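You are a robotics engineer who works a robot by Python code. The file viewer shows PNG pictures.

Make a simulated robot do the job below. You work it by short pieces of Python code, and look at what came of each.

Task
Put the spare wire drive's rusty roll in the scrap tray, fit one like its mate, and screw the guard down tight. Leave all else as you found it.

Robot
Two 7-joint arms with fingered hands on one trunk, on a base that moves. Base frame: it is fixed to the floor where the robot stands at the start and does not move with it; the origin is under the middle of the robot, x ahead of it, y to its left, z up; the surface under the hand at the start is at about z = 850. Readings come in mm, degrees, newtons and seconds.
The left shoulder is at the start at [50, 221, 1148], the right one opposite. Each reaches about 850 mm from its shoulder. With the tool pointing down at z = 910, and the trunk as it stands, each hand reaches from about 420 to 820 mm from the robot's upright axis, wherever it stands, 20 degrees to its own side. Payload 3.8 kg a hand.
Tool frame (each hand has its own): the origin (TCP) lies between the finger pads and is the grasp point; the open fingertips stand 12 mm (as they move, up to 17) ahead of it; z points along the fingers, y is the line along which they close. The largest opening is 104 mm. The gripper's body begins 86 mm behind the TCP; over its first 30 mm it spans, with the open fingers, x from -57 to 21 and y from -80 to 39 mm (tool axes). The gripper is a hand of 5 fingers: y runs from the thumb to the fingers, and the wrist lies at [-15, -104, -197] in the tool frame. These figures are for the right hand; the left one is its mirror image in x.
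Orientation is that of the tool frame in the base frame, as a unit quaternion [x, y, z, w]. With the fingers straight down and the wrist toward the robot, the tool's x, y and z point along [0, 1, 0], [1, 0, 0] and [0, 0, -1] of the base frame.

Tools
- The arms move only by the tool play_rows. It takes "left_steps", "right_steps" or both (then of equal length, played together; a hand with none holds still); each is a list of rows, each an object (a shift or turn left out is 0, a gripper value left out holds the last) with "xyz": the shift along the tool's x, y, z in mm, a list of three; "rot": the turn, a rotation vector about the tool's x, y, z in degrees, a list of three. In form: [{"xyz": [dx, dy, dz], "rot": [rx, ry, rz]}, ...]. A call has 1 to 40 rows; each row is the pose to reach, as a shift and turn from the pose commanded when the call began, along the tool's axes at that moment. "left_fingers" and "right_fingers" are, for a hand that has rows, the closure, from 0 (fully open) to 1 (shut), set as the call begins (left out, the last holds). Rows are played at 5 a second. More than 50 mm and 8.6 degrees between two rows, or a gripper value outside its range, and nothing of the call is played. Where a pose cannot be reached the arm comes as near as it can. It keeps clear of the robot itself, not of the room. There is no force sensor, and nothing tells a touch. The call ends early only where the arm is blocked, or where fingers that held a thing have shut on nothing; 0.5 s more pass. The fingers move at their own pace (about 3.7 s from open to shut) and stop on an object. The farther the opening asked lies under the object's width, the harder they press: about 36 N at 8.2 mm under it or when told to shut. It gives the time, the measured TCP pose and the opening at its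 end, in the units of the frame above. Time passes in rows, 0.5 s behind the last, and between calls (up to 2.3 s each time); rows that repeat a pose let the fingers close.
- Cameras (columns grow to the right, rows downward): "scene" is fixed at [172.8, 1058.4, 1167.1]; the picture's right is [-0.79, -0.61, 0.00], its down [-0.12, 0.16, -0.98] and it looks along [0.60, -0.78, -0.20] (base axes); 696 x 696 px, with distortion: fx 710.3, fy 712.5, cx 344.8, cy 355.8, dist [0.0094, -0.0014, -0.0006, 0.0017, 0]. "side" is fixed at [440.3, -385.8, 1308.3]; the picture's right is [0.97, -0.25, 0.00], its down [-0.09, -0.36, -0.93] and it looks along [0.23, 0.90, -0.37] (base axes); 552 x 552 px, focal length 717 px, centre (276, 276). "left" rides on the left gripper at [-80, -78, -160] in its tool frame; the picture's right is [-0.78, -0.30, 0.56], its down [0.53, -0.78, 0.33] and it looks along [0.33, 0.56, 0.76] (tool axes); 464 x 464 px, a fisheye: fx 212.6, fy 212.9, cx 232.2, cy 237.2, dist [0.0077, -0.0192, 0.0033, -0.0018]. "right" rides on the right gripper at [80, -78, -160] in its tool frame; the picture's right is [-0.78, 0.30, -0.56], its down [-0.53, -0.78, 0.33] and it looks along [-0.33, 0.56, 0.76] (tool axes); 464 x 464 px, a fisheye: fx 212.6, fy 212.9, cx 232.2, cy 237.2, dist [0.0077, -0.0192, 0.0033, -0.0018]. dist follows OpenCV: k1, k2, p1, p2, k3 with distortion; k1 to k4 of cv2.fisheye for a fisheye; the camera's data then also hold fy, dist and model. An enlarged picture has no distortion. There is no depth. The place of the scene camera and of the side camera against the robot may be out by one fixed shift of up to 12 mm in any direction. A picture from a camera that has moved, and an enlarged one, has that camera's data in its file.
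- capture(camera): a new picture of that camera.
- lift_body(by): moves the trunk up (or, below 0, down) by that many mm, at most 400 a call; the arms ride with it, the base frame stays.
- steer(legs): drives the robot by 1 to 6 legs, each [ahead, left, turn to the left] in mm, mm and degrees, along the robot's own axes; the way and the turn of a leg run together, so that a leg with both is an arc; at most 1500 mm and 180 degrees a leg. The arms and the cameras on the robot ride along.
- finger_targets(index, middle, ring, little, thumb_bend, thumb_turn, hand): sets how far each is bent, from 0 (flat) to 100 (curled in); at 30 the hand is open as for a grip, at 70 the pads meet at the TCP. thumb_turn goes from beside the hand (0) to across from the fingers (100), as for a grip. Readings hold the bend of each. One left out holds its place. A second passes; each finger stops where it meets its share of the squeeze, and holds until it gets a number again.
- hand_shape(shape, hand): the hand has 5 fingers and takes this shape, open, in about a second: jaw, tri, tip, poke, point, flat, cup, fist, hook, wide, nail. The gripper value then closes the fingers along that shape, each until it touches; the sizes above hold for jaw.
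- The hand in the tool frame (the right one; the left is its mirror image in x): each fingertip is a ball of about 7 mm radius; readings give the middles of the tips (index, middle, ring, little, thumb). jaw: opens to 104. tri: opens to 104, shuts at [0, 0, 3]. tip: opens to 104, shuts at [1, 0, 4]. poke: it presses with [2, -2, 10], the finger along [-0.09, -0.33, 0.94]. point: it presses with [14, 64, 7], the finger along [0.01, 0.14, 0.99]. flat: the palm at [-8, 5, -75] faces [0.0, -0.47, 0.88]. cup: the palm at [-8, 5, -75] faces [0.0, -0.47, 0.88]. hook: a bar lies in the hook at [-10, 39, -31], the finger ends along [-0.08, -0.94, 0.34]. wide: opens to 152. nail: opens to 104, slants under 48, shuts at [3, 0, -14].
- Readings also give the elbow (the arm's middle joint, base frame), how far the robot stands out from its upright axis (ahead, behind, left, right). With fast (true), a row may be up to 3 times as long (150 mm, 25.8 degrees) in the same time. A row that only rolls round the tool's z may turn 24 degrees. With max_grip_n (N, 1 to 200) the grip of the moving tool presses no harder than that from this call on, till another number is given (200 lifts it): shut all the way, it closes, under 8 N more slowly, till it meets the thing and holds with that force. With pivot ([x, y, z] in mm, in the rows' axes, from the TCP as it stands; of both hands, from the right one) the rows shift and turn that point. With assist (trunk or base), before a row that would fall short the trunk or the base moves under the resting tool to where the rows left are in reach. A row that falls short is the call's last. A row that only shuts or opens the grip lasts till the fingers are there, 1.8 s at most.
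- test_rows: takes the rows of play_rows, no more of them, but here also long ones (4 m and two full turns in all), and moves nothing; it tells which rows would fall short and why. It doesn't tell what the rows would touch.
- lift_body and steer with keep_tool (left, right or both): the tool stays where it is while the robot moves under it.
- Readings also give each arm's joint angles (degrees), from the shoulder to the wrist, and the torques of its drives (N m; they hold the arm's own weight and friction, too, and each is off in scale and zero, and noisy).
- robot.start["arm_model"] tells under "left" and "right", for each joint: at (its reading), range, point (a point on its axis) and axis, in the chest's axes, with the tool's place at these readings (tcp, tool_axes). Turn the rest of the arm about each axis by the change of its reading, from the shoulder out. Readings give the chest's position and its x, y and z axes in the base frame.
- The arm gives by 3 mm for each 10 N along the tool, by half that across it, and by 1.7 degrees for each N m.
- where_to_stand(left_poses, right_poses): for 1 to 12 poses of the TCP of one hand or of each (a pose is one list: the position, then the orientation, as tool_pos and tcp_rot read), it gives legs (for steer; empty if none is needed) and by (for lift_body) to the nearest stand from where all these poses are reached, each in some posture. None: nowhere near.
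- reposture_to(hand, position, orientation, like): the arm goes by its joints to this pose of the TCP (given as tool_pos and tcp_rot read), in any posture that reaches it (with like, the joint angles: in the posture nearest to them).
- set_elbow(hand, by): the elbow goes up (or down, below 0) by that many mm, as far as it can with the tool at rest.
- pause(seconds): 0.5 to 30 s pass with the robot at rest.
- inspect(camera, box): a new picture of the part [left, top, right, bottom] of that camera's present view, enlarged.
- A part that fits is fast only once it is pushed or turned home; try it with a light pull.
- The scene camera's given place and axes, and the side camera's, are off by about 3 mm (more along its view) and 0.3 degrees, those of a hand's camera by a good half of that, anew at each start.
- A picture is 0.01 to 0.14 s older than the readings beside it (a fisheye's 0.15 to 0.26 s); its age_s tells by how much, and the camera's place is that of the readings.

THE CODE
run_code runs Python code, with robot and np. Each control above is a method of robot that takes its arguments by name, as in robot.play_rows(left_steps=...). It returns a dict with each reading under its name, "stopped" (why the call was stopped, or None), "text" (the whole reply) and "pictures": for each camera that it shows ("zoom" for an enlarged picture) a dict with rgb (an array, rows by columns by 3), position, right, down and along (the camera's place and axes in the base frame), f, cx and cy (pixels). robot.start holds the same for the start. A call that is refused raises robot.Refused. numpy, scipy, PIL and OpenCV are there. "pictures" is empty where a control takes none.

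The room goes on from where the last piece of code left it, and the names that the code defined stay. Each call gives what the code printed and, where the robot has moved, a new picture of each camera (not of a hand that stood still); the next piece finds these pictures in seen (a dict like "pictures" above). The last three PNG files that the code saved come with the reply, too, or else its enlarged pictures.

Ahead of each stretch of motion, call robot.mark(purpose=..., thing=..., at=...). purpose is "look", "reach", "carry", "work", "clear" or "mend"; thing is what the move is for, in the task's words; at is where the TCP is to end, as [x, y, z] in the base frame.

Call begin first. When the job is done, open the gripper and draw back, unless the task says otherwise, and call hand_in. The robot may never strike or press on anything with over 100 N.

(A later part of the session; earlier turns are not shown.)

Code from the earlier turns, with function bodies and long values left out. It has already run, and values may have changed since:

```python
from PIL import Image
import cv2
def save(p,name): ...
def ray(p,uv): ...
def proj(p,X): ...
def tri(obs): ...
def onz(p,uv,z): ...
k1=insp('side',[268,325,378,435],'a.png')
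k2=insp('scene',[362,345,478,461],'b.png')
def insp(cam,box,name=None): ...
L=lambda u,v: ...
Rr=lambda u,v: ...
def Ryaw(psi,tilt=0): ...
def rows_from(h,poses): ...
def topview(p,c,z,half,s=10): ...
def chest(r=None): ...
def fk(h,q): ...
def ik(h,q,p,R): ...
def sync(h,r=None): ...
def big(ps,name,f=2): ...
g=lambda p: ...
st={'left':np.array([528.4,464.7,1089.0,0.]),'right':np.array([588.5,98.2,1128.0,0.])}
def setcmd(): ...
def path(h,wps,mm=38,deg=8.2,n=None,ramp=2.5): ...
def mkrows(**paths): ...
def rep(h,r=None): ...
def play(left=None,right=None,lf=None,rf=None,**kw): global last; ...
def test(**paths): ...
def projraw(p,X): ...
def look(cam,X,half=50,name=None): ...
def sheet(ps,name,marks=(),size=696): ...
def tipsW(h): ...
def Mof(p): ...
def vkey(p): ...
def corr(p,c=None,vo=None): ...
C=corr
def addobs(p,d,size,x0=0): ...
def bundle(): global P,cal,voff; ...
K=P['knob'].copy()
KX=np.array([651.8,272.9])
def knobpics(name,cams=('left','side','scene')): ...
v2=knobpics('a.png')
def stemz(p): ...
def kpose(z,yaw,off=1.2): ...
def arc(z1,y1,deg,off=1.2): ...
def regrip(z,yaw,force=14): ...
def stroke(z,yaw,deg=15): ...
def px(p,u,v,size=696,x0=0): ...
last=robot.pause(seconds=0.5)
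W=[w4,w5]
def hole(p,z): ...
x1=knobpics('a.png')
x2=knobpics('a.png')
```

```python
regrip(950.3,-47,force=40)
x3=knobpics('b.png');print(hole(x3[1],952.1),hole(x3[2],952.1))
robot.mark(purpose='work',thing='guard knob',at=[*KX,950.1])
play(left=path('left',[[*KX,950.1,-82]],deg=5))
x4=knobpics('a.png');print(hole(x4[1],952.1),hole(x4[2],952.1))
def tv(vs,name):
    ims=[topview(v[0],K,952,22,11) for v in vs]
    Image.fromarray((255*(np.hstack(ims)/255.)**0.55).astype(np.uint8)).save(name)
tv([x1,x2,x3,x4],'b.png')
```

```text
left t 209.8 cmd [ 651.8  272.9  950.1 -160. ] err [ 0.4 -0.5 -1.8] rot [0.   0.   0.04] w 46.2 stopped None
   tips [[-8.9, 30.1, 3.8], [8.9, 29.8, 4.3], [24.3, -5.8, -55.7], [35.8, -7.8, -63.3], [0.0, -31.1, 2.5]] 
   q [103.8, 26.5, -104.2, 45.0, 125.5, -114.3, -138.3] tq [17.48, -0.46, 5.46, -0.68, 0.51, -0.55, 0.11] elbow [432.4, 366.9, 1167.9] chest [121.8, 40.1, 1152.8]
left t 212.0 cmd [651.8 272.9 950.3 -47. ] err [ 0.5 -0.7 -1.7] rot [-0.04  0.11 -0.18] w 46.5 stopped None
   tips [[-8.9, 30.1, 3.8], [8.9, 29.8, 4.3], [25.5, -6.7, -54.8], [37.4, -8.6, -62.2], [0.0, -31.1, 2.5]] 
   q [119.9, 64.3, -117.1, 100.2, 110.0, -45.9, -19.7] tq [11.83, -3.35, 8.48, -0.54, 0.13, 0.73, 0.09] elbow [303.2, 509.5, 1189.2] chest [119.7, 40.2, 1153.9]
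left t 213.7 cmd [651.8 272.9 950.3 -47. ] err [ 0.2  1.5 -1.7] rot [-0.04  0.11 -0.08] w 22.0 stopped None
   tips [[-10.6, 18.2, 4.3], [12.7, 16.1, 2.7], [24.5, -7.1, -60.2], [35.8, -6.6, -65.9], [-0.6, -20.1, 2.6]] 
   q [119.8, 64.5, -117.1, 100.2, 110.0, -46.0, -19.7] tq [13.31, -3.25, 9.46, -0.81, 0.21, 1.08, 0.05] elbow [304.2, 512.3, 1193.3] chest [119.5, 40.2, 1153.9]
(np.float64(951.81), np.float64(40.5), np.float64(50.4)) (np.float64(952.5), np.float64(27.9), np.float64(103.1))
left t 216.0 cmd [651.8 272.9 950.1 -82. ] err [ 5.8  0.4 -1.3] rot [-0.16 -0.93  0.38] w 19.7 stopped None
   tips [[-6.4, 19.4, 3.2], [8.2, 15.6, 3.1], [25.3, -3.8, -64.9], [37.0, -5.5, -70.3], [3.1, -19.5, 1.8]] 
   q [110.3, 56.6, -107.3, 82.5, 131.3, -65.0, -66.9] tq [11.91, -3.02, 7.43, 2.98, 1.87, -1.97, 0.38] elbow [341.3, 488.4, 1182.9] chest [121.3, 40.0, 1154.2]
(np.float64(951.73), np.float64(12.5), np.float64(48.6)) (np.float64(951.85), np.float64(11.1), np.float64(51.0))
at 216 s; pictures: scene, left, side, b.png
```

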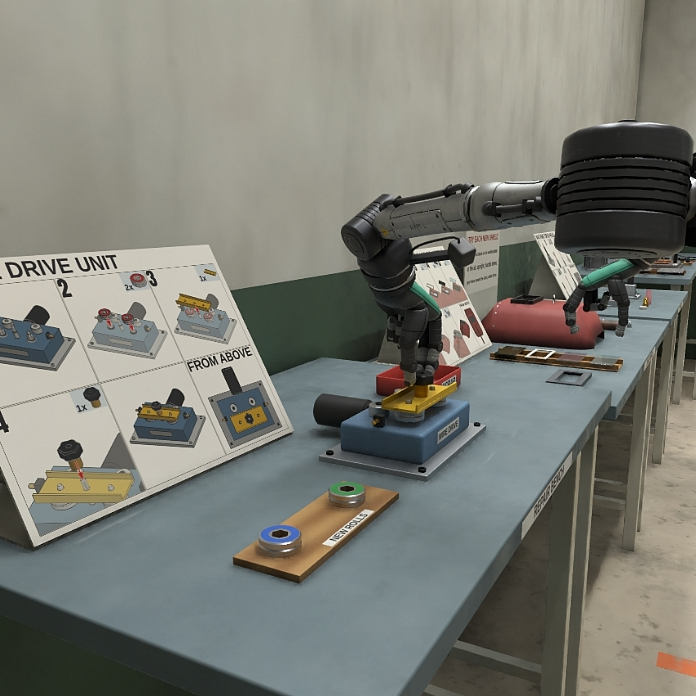

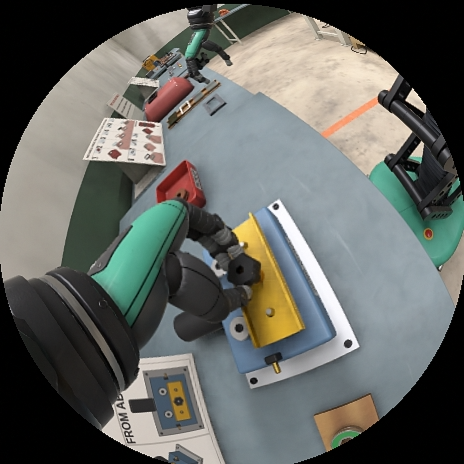

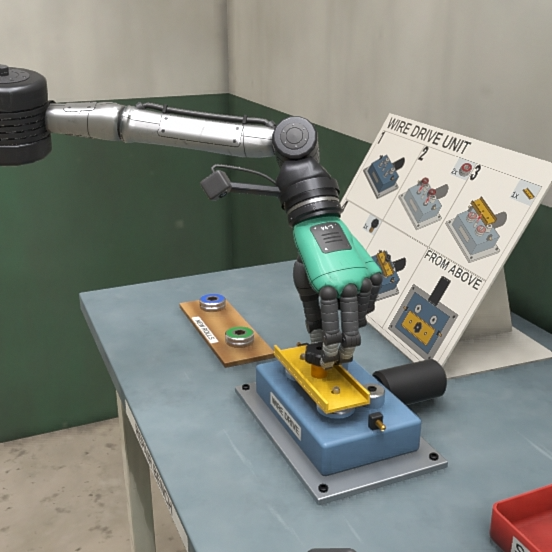

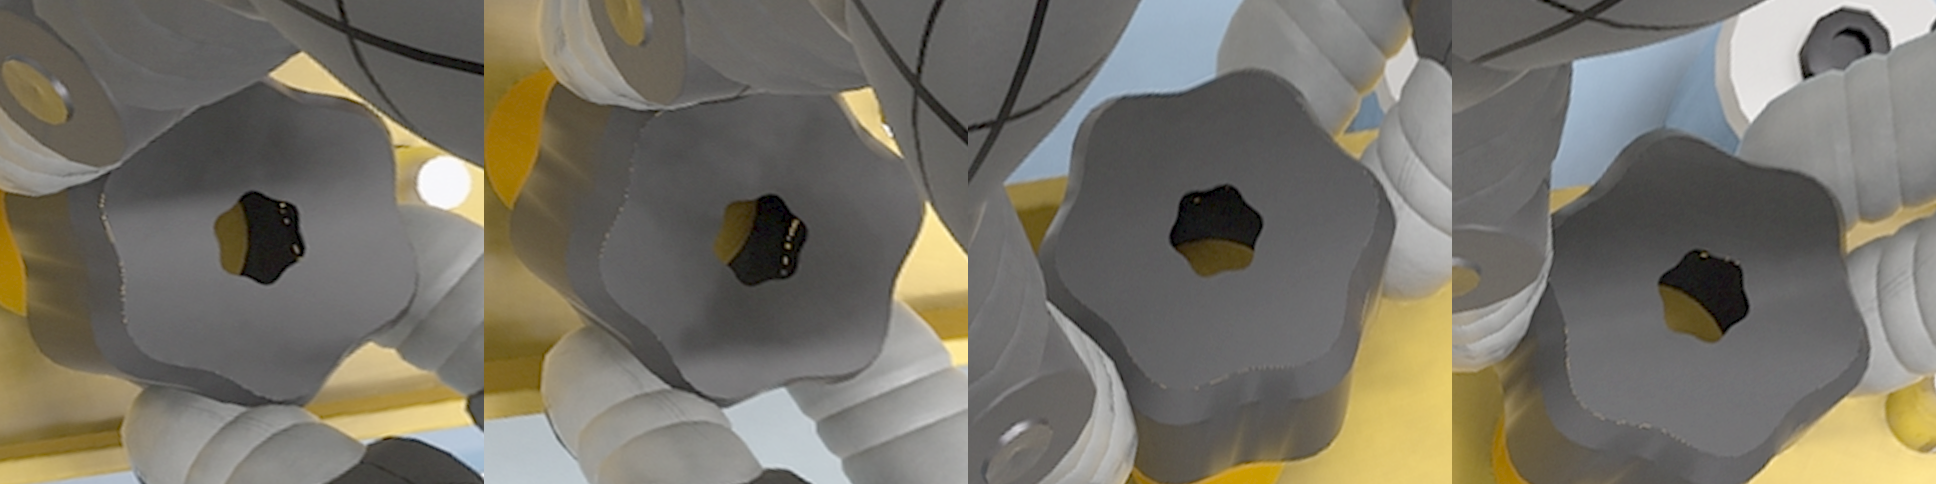

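View /workdir/runs/start0/a.png

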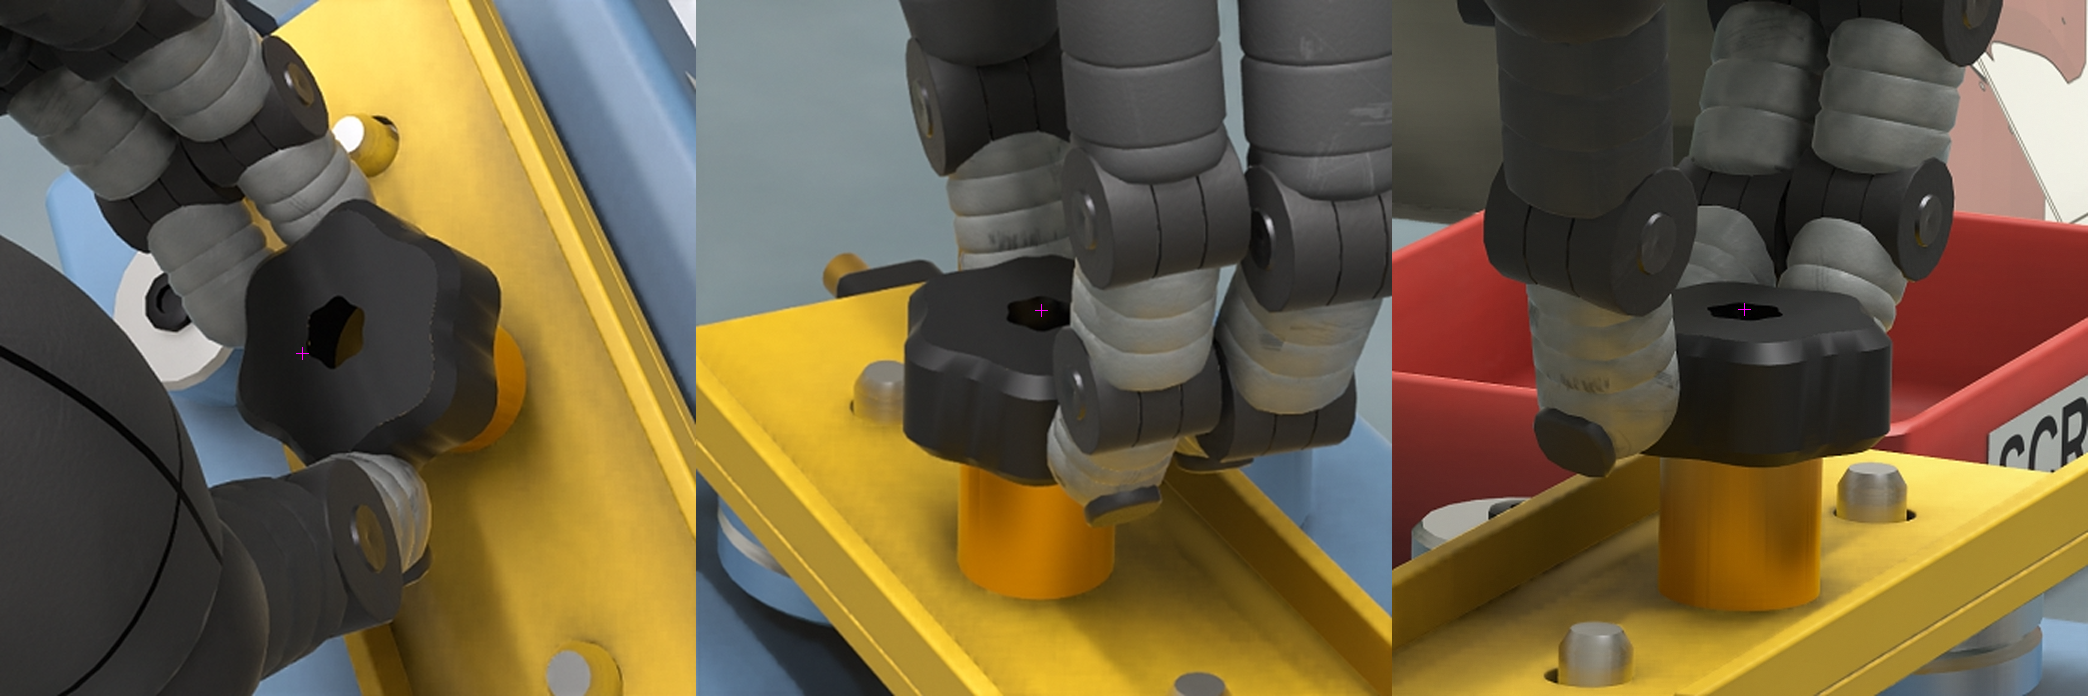

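```python
def wrench(r,t0):
    x,Rx,ps,ax=fk('left',r['left_joint angles']);c=np.array([*K[:2],944])
    J=np.hstack([np.cross(ax,(c-ps)/1000),ax[:,2:]]);s=np.array([.8,.8,.5,.4,.15,.15,.04])
    A=J/s[:,None];w=np.linalg.lstsq(A,(np.array(r['left_joint torques'])-t0)/s,rcond=None)[0]
    return w,np.sqrt(np.diag(np.linalg.inv(A.T@A)))
print(wrench(last,np.array([14.3,-1.8,8.3,-1.2,0.35,0.45,0.08])))
play(left=path('left',[[*KX,950.0,-107]],deg=5))
x5=knobpics('a.png');print(hole(x5[1],952.1),hole(x5[2],952.1))
print(wrench(last,np.array([15.5,-1.3,7.4,-1.2,0.5,0.15,0.08])))
tv([x3,x4,x5],'b.png')
```

```text
(array([-11.5 ,  -3.36,   0.83,  -0.25]), array([0.58, 0.76, 1.03, 0.05]))
left t 218.0 cmd [ 651.8  272.9  950.  -107. ] err [-3.  -8.4  3.8] rot [-0.55  0.2  -0.49] w 2.0 stopped None
   tips [[-8.4, 8.3, 4.0], [9.1, 13.7, 5.4], [25.3, -3.8, -64.9], [37.0, -5.5, -70.3], [3.8, 13.6, -8.1]] 
   q [106.7, 46.6, -104.5, 68.8, 136.5, -83.6, -90.6] tq [15.8, 4.75, 5.73, -6.24, -2.66, 0.56, -0.31] elbow [379.3, 455.2, 1175.3] chest [118.8, 37.6, 1153.1]
(np.float64(952.93), np.float64(25.7), np.float64(95.4)) (np.float64(951.81), np.float64(3.8), np.float64(50.6))
(array([ 6.9 , 13.3 , -1.22, -0.12]), array([0.55, 0.69, 1.02, 0.06]))
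at 218 s; pictures: scene, left, side, b.png
```

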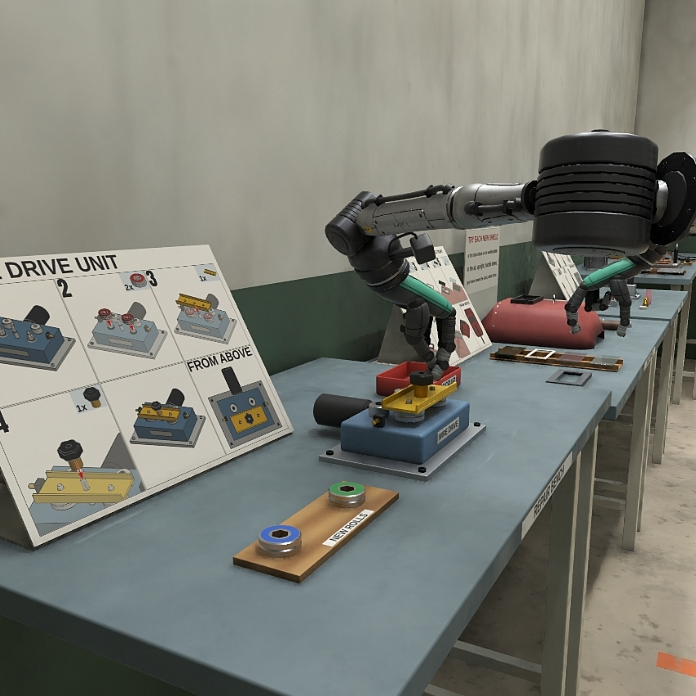

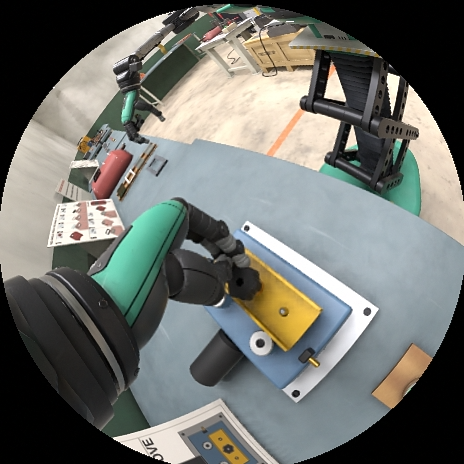

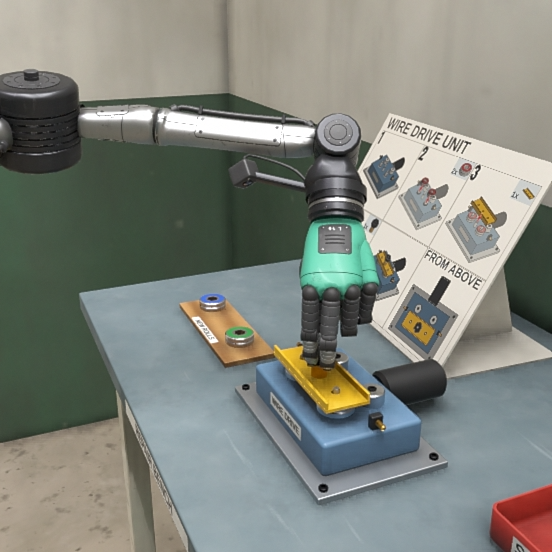

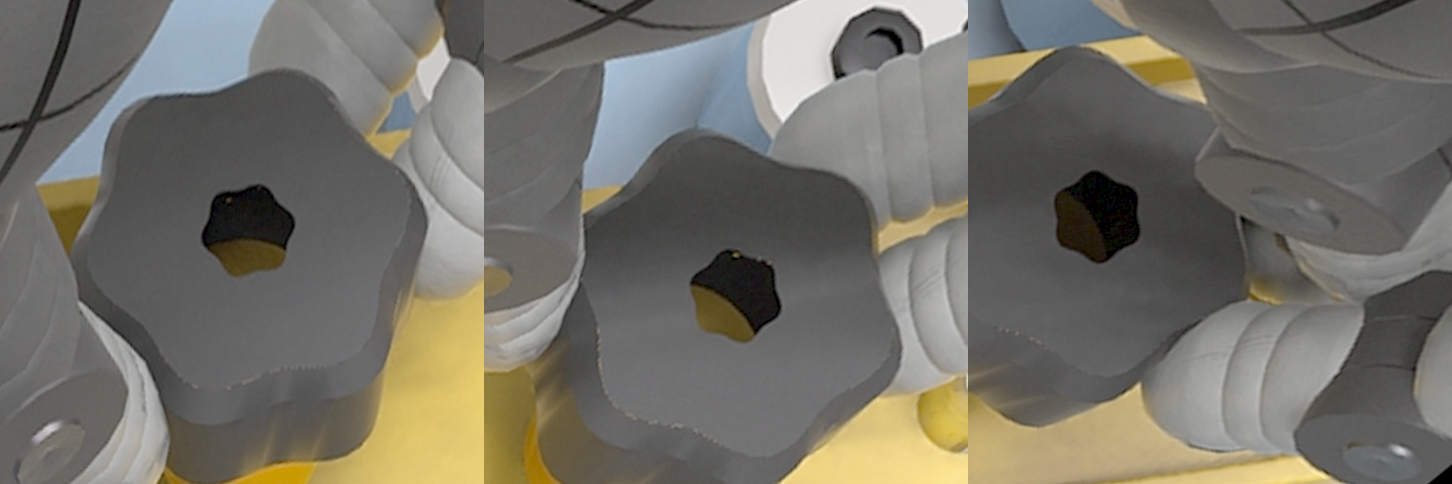

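View /workdir/runs/start0/a.png

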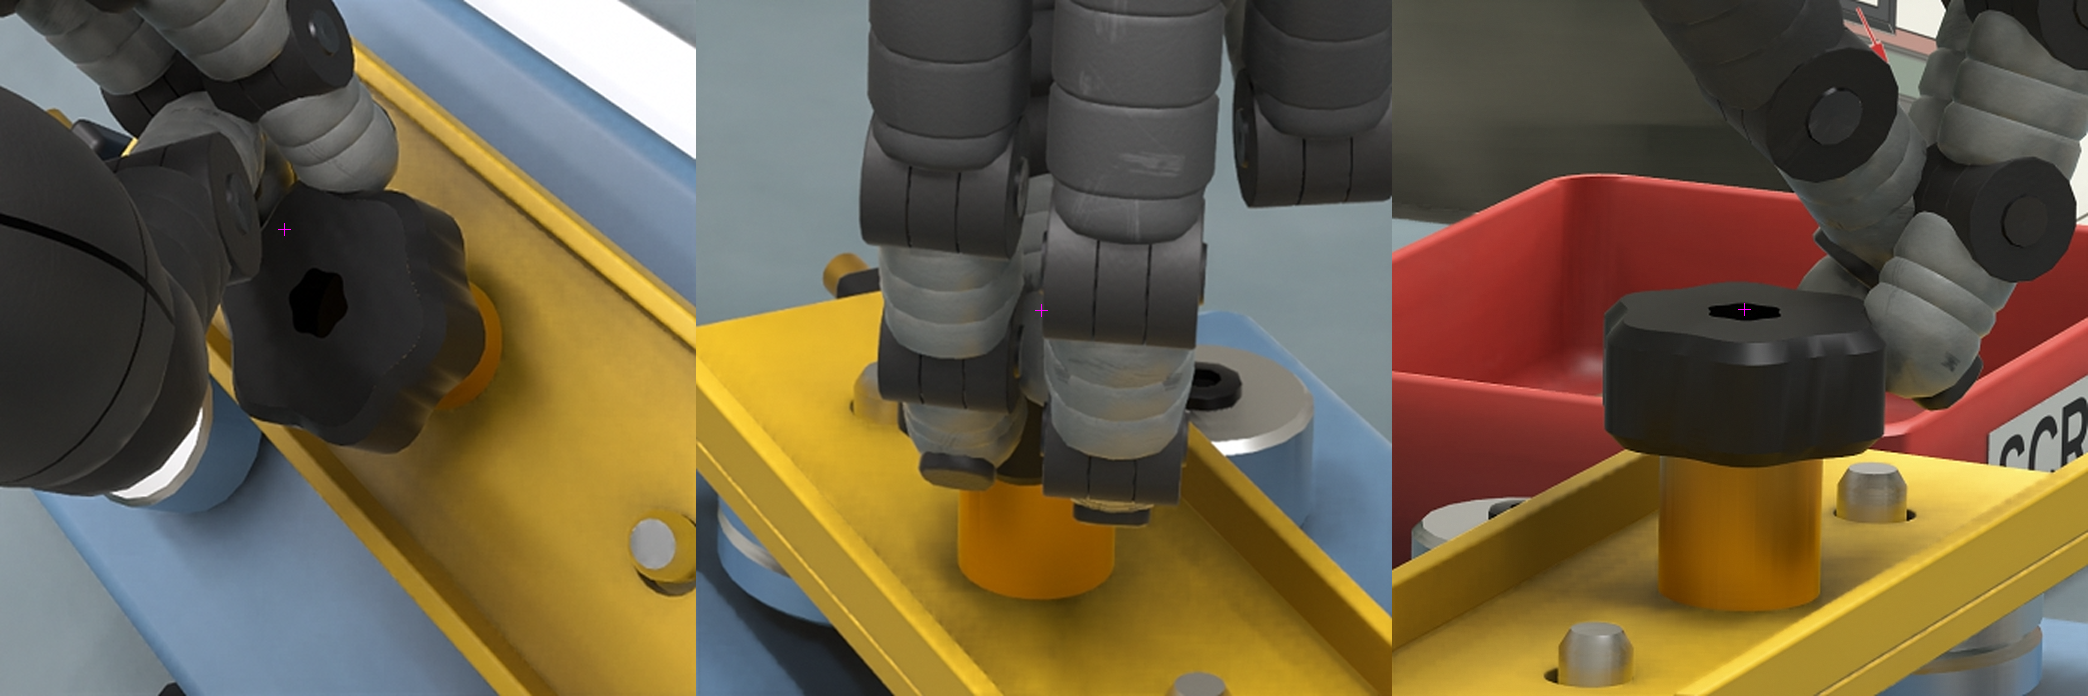

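```python
robot.mark(purpose='mend',thing='guard knob',at=[*KX,950.3])
play(left=[[*KX,z,y] for z,y in ((953,-107),(958,-106),(964,-104),(968,-101),(969,-98),(969,-95),(969,-92),(969,-89),(969,-87),(968,-86))],lf=0.55)
print(last['left_gripper_width'])
if last['left_gripper_width']>42:
    play(left=path('left',[[*KX,950.3,-86]],mm=9))
    x6=knobpics('b.png');print(hole(x6[1],952.1),hole(x6[2],952.1));t0=np.array(last['left_joint torques'])
    play(left=[st['left']],lf=1.0,max_grip_n=24)
    x7=knobpics('a.png');print(hole(x7[1],952.1),hole(x7[2],952.1));print(wrench(last,t0))
```

```text
left t 220.3 cmd [651.8 272.9 968.  -86. ] err [ 0.4 -0.2  0.1] rot [-0.01  0.34 -0.1 ] w 47.9 stopped None
   tips [[-8.6, 30.9, 4.4], [8.5, 30.4, 3.7], [24.8, -5.9, -55.6], [35.3, -9.5, -62.2], [-0.1, -32.1, 3.2]] 
   q [111.4, 54.7, -106.5, 79.8, 133.1, -70.7, -69.6] tq [14.3, -1.7, 7.94, -0.33, 0.68, 0.31, 0.13] elbow [346.7, 481.0, 1182.5] chest [120.3, 39.2, 1153.5]
47.9
left t 221.3 cmd [651.8 272.9 950.3 -86. ] err [-0.1  0.3 -1.5] rot [-0.01  0.23 -0.1 ] w 47.9 stopped None
   tips [[-8.6, 30.9, 4.4], [8.5, 30.4, 3.7], [24.8, -5.9, -55.6], [35.3, -9.5, -62.2], [-0.1, -32.1, 3.2]] 
   q [109.2, 54.7, -106.4, 79.7, 132.6, -69.2, -70.8] tq [14.24, -1.95, 8.12, -0.37, 0.66, 0.28, 0.06] elbow [352.5, 486.3, 1177.3] chest [120.3, 39.2, 1153.5]
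(np.float64(951.23), np.float64(40.9), np.float64(94.9)) (np.float64(951.94), np.float64(4.2), np.float64(50.8))
left t 223.0 cmd [651.8 272.9 950.3 -86. ] err [-0.1  0.4 -1.7] rot [-0.01  0.23 -0.1 ] w 23.9 stopped None
   tips [[-9.0, 19.6, 3.1], [9.0, 19.0, 2.7], [24.8, -6.5, -60.6], [35.8, -7.8, -67.4], [0.6, -20.7, 2.1]] 
   q [109.2, 54.8, -106.4, 79.8, 132.6, -69.2, -70.8] tq [13.93, -1.51, 7.96, -0.56, 0.6, -0.09, 0.15] elbow [348.1, 482.5, 1177.1] chest [120.5, 39.0, 1153.5]
(np.float64(953.15), np.float64(32.2), np.float64(54.2)) (np.float64(951.83), np.float64(4.1), np.float64(51.4))
(array([-1.5 ,  1.23,  0.52,  0.06]), array([0.57, 0.75, 1.03, 0.05]))
at 223 s; pictures: scene, left, side
```

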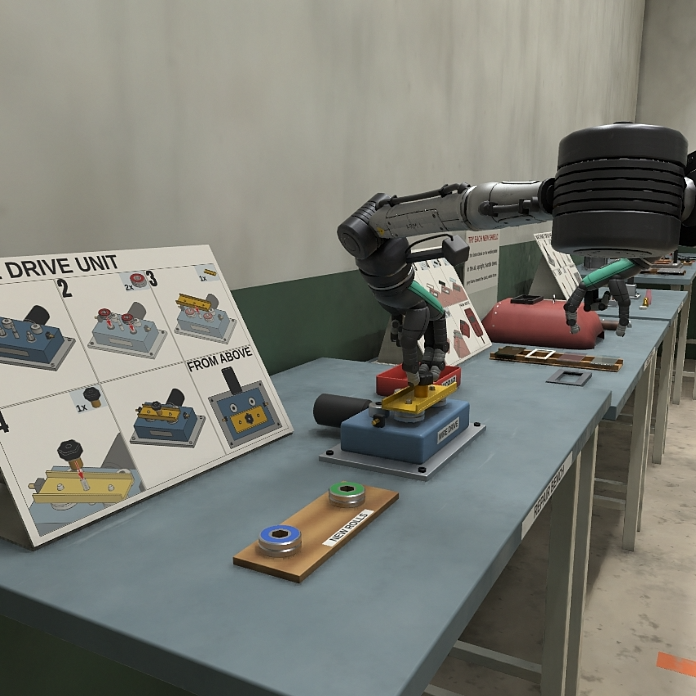

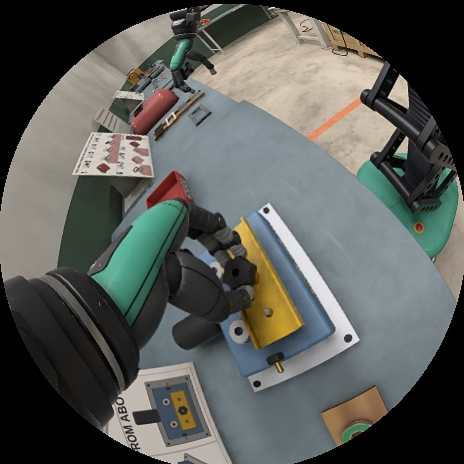

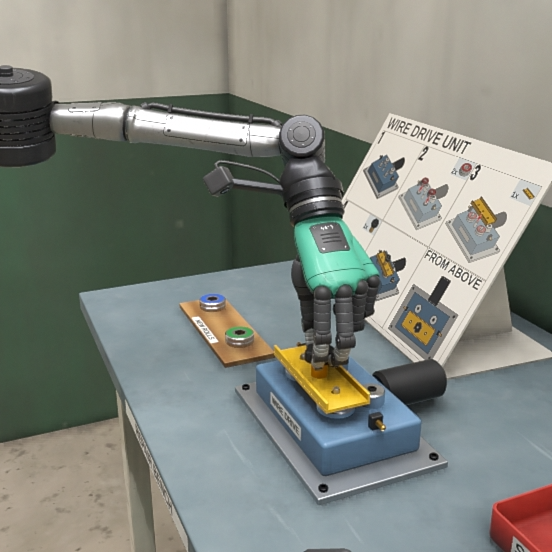

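View /workdir/runs/start0/a.png

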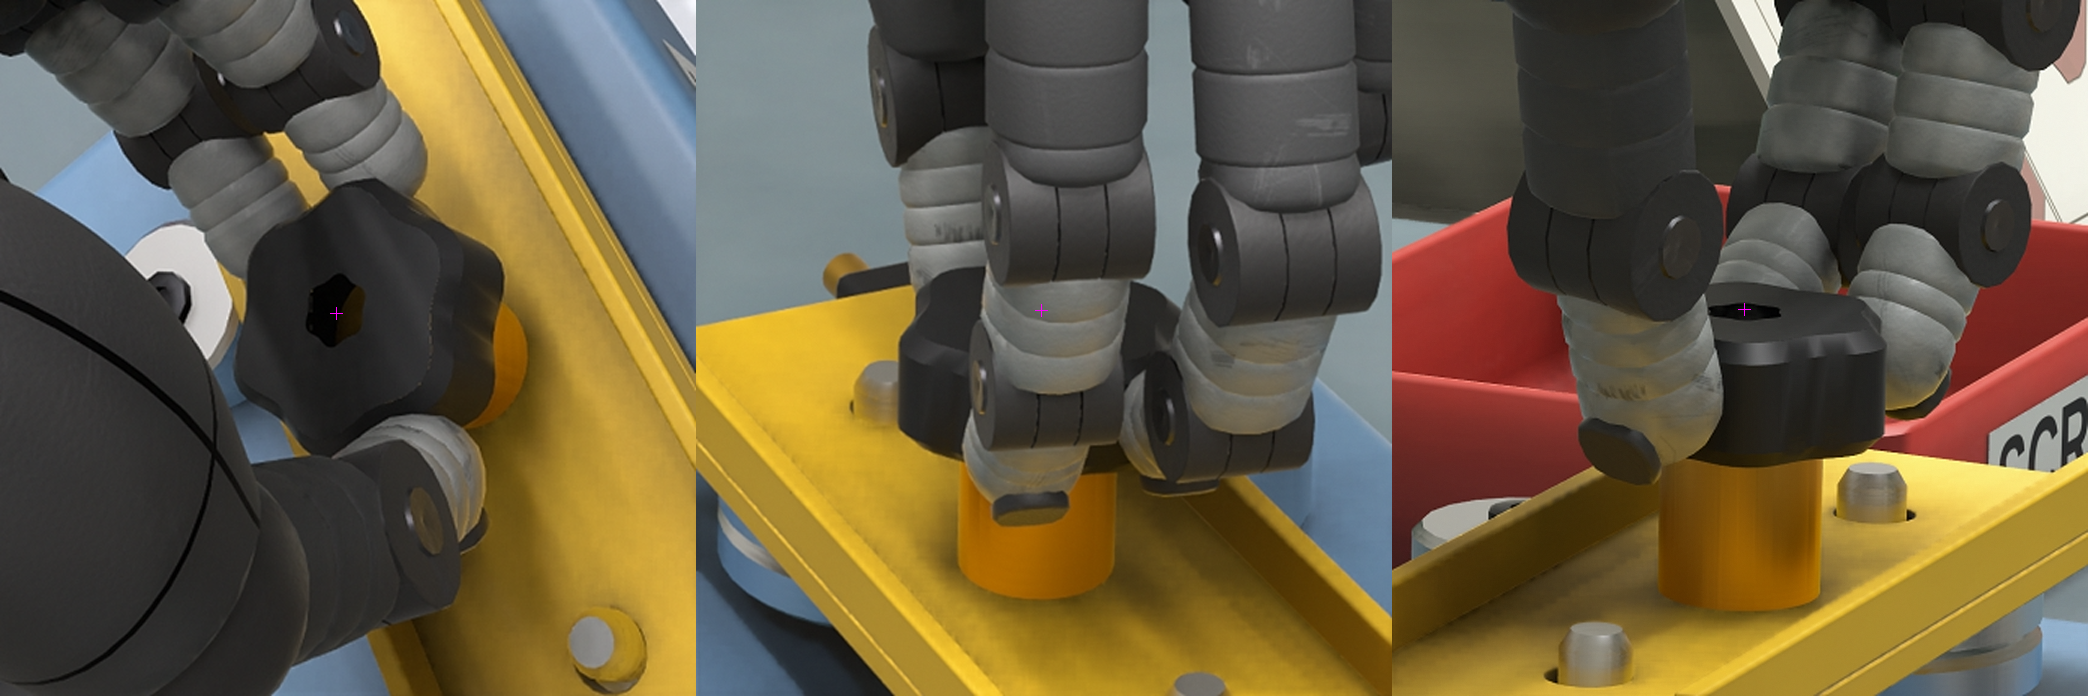

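```python
robot.mark(purpose='work',thing='guard knob',at=[*KX,950.1])
T141=np.array([17.0,-0.9,6.05,-0.9,0.6,-0.42,0.08])
def tq0(y): return t0+(T141-t0)*(y+86)/(-55)
play(left=path('left',[[*KX,950.2,-106]],deg=5))
x8=knobpics('a.png');print(hole(x8[1],952.1),hole(x8[2],952.1));print(wrench(last,tq0(-106)))
```

```text
left t 224.6 cmd [ 651.8  272.9  950.2 -106. ] err [ 0.9 -1.3 -0.3] rot [-0.37 -0.18  0.83] w 23.5 stopped None
   tips [[-9.0, 19.6, 3.1], [8.6, 17.2, 3.4], [25.0, -5.8, -65.8], [36.7, -5.8, -71.1], [-4.9, -21.2, 2.5]] 
   q [106.6, 47.5, -104.4, 68.9, 135.8, -82.5, -89.4] tq [14.07, -0.69, 6.24, 0.77, 0.73, -1.39, 0.14] elbow [376.0, 455.6, 1172.7] chest [120.6, 39.3, 1153.9]
(np.float64(951.94), np.float64(5.9), np.float64(3.8)) (np.float64(951.81), np.float64(2.9), np.float64(50.8))
(array([-5.76,  1.13, -0.17, -0.2 ]), array([0.55, 0.7 , 1.01, 0.05]))
at 225 s; pictures: scene, left, side
```

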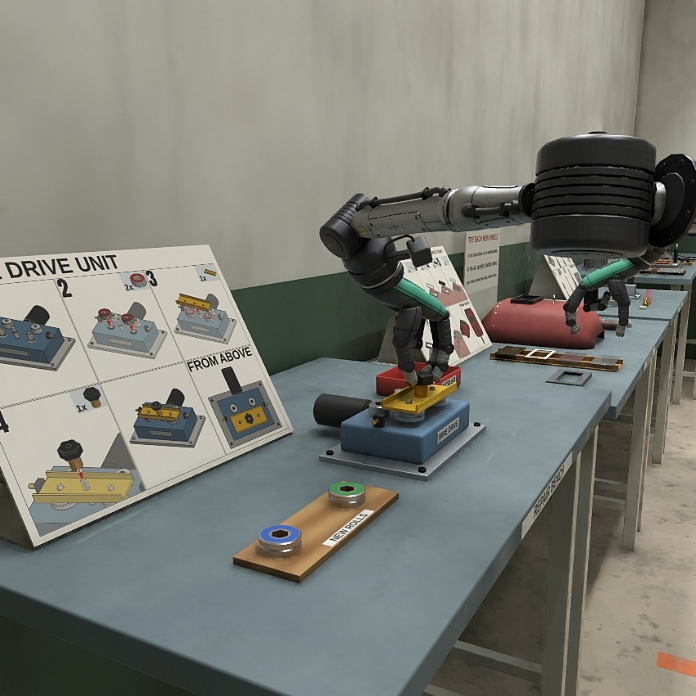

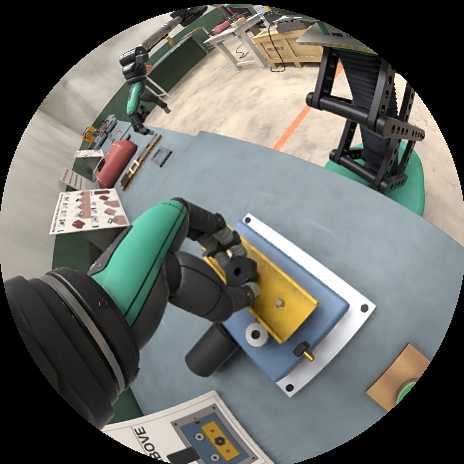

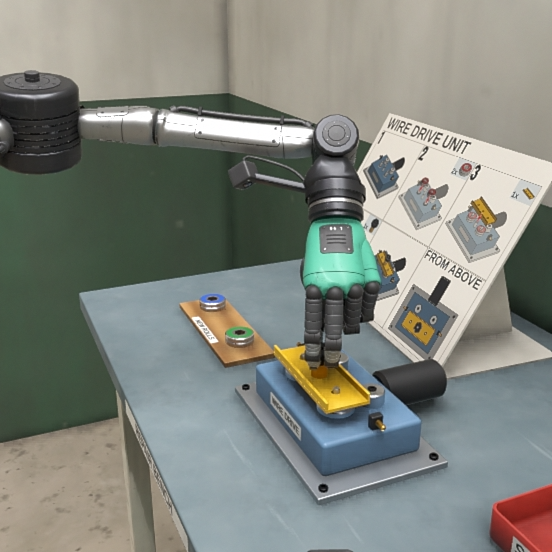

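View /workdir/runs/start0/a.png

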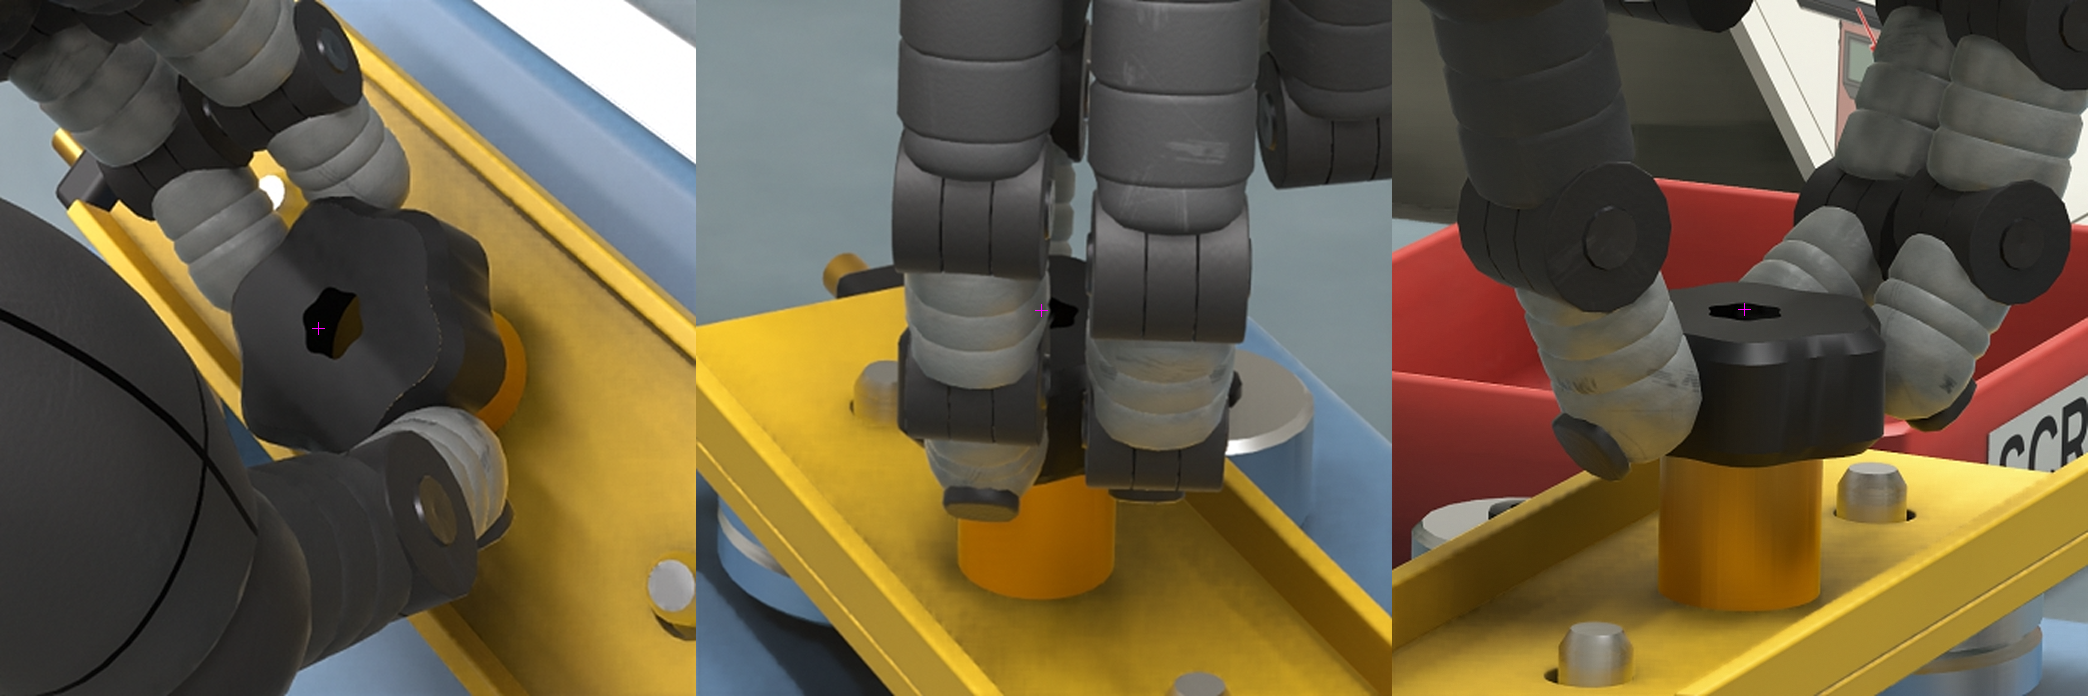

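```python
play(left=path('left',[[*KX,950.1,-122]],deg=4),lf=1.0,max_grip_n=31)
x9=knobpics('a.png');print(hole(x9[1],952.1),hole(x9[2],952.1));print(wrench(last,tq0(-122)))
```

```text
left t 226.3 cmd [ 651.8  272.9  950.1 -122. ] err [ 3.3 -0.9 -1.4] rot [-0.32 -0.27  0.9 ] w 21.2 stopped None
   tips [[-9.0, 19.6, 3.1], [10.5, 16.2, 3.7], [25.0, -5.8, -65.8], [36.7, -5.8, -71.1], [-3.8, -20.9, 2.0]] 
   q [104.4, 40.7, -102.3, 59.8, 134.5, -93.8, -103.3] tq [14.97, 0.19, 5.56, 0.79, 0.24, -1.69, 0.0] elbow [400.2, 429.1, 1169.3] chest [120.2, 39.2, 1154.0]
(np.float64(950.84), np.float64(28.4), np.float64(95.1)) (np.float64(951.8), np.float64(54.0), np.float64(50.7))
(array([-5.55,  2.46, -0.79, -0.4 ]), array([0.59, 0.66, 1.03, 0.05]))
at 226 s; pictures: scene, left, side
```

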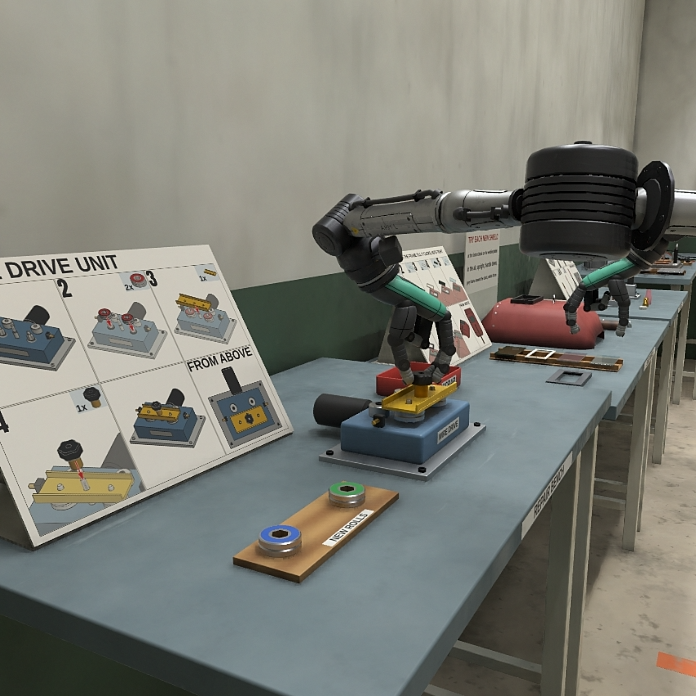

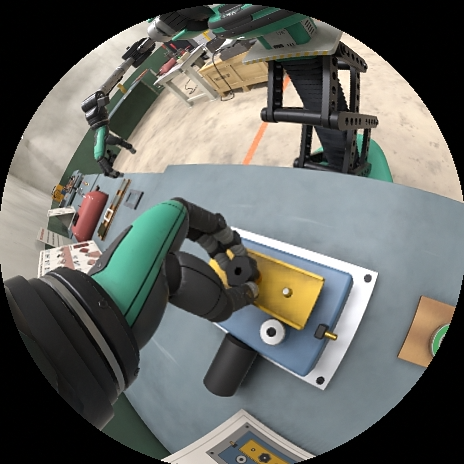

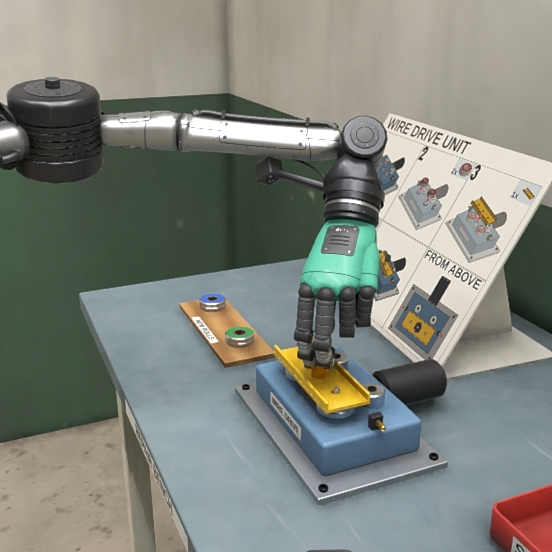

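View /workdir/runs/start0/a.png

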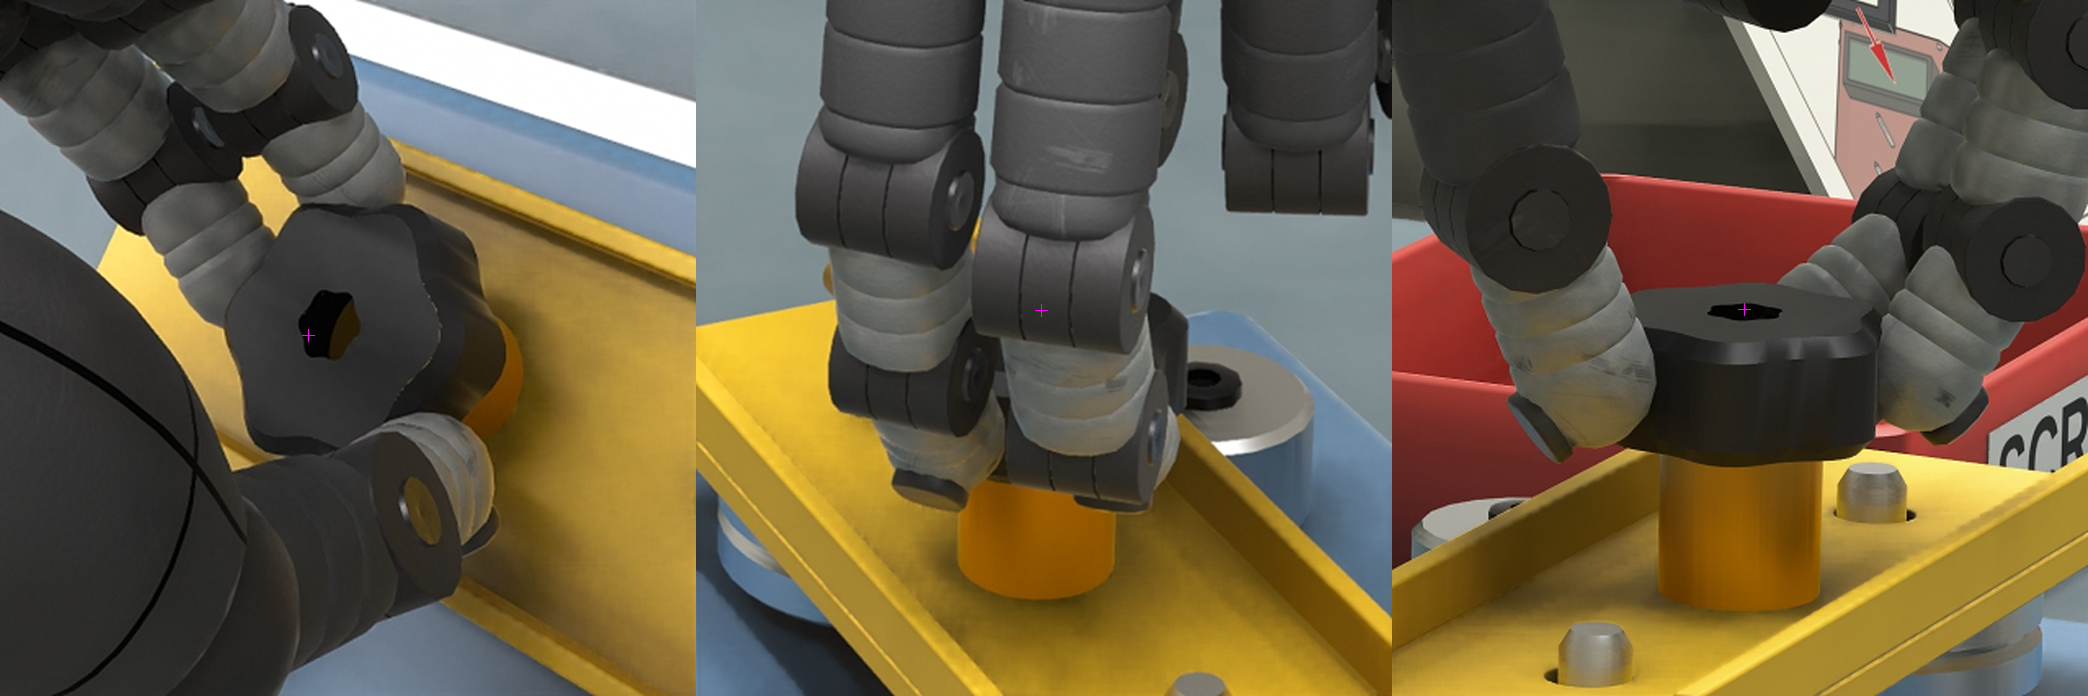

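```python
tgt=kpose(950.0,-138,off=1.8)
play(left=path('left',[tgt],deg=4),lf=1.0,max_grip_n=38)
x10=knobpics('a.png');print(hole(x10[1],952.1),hole(x10[2],952.1));print(wrench(last,tq0(-138)))
```

```text
left t 228.0 cmd [ 650.6   274.24  950.   -138.  ] err [-0.7   2.96 -0.6 ] rot [-0.22  0.35  0.71] w 21.1 stopped None
   tips [[-7.7, 15.4, 2.9], [9.7, 19.8, 3.6], [25.0, -5.8, -65.8], [36.7, -5.8, -71.1], [2.1, -18.5, 2.0]] 
   q [104.1, 34.6, -103.6, 52.4, 132.7, -104.0, -117.8] tq [18.14, -3.51, 7.48, 0.15, 1.17, 0.91, -0.34] elbow [416.8, 401.6, 1168.7] chest [119.7, 39.3, 1153.8]
(np.float64(951.73), np.float64(49.1), np.float64(34.6)) (np.float64(951.78), np.float64(44.6), np.float64(50.8))
(array([ 4.63, -4.79, -0.67, -0.2 ]), array([0.66, 0.63, 1.05, 0.05]))
at 228 s; pictures: scene, left, side
```

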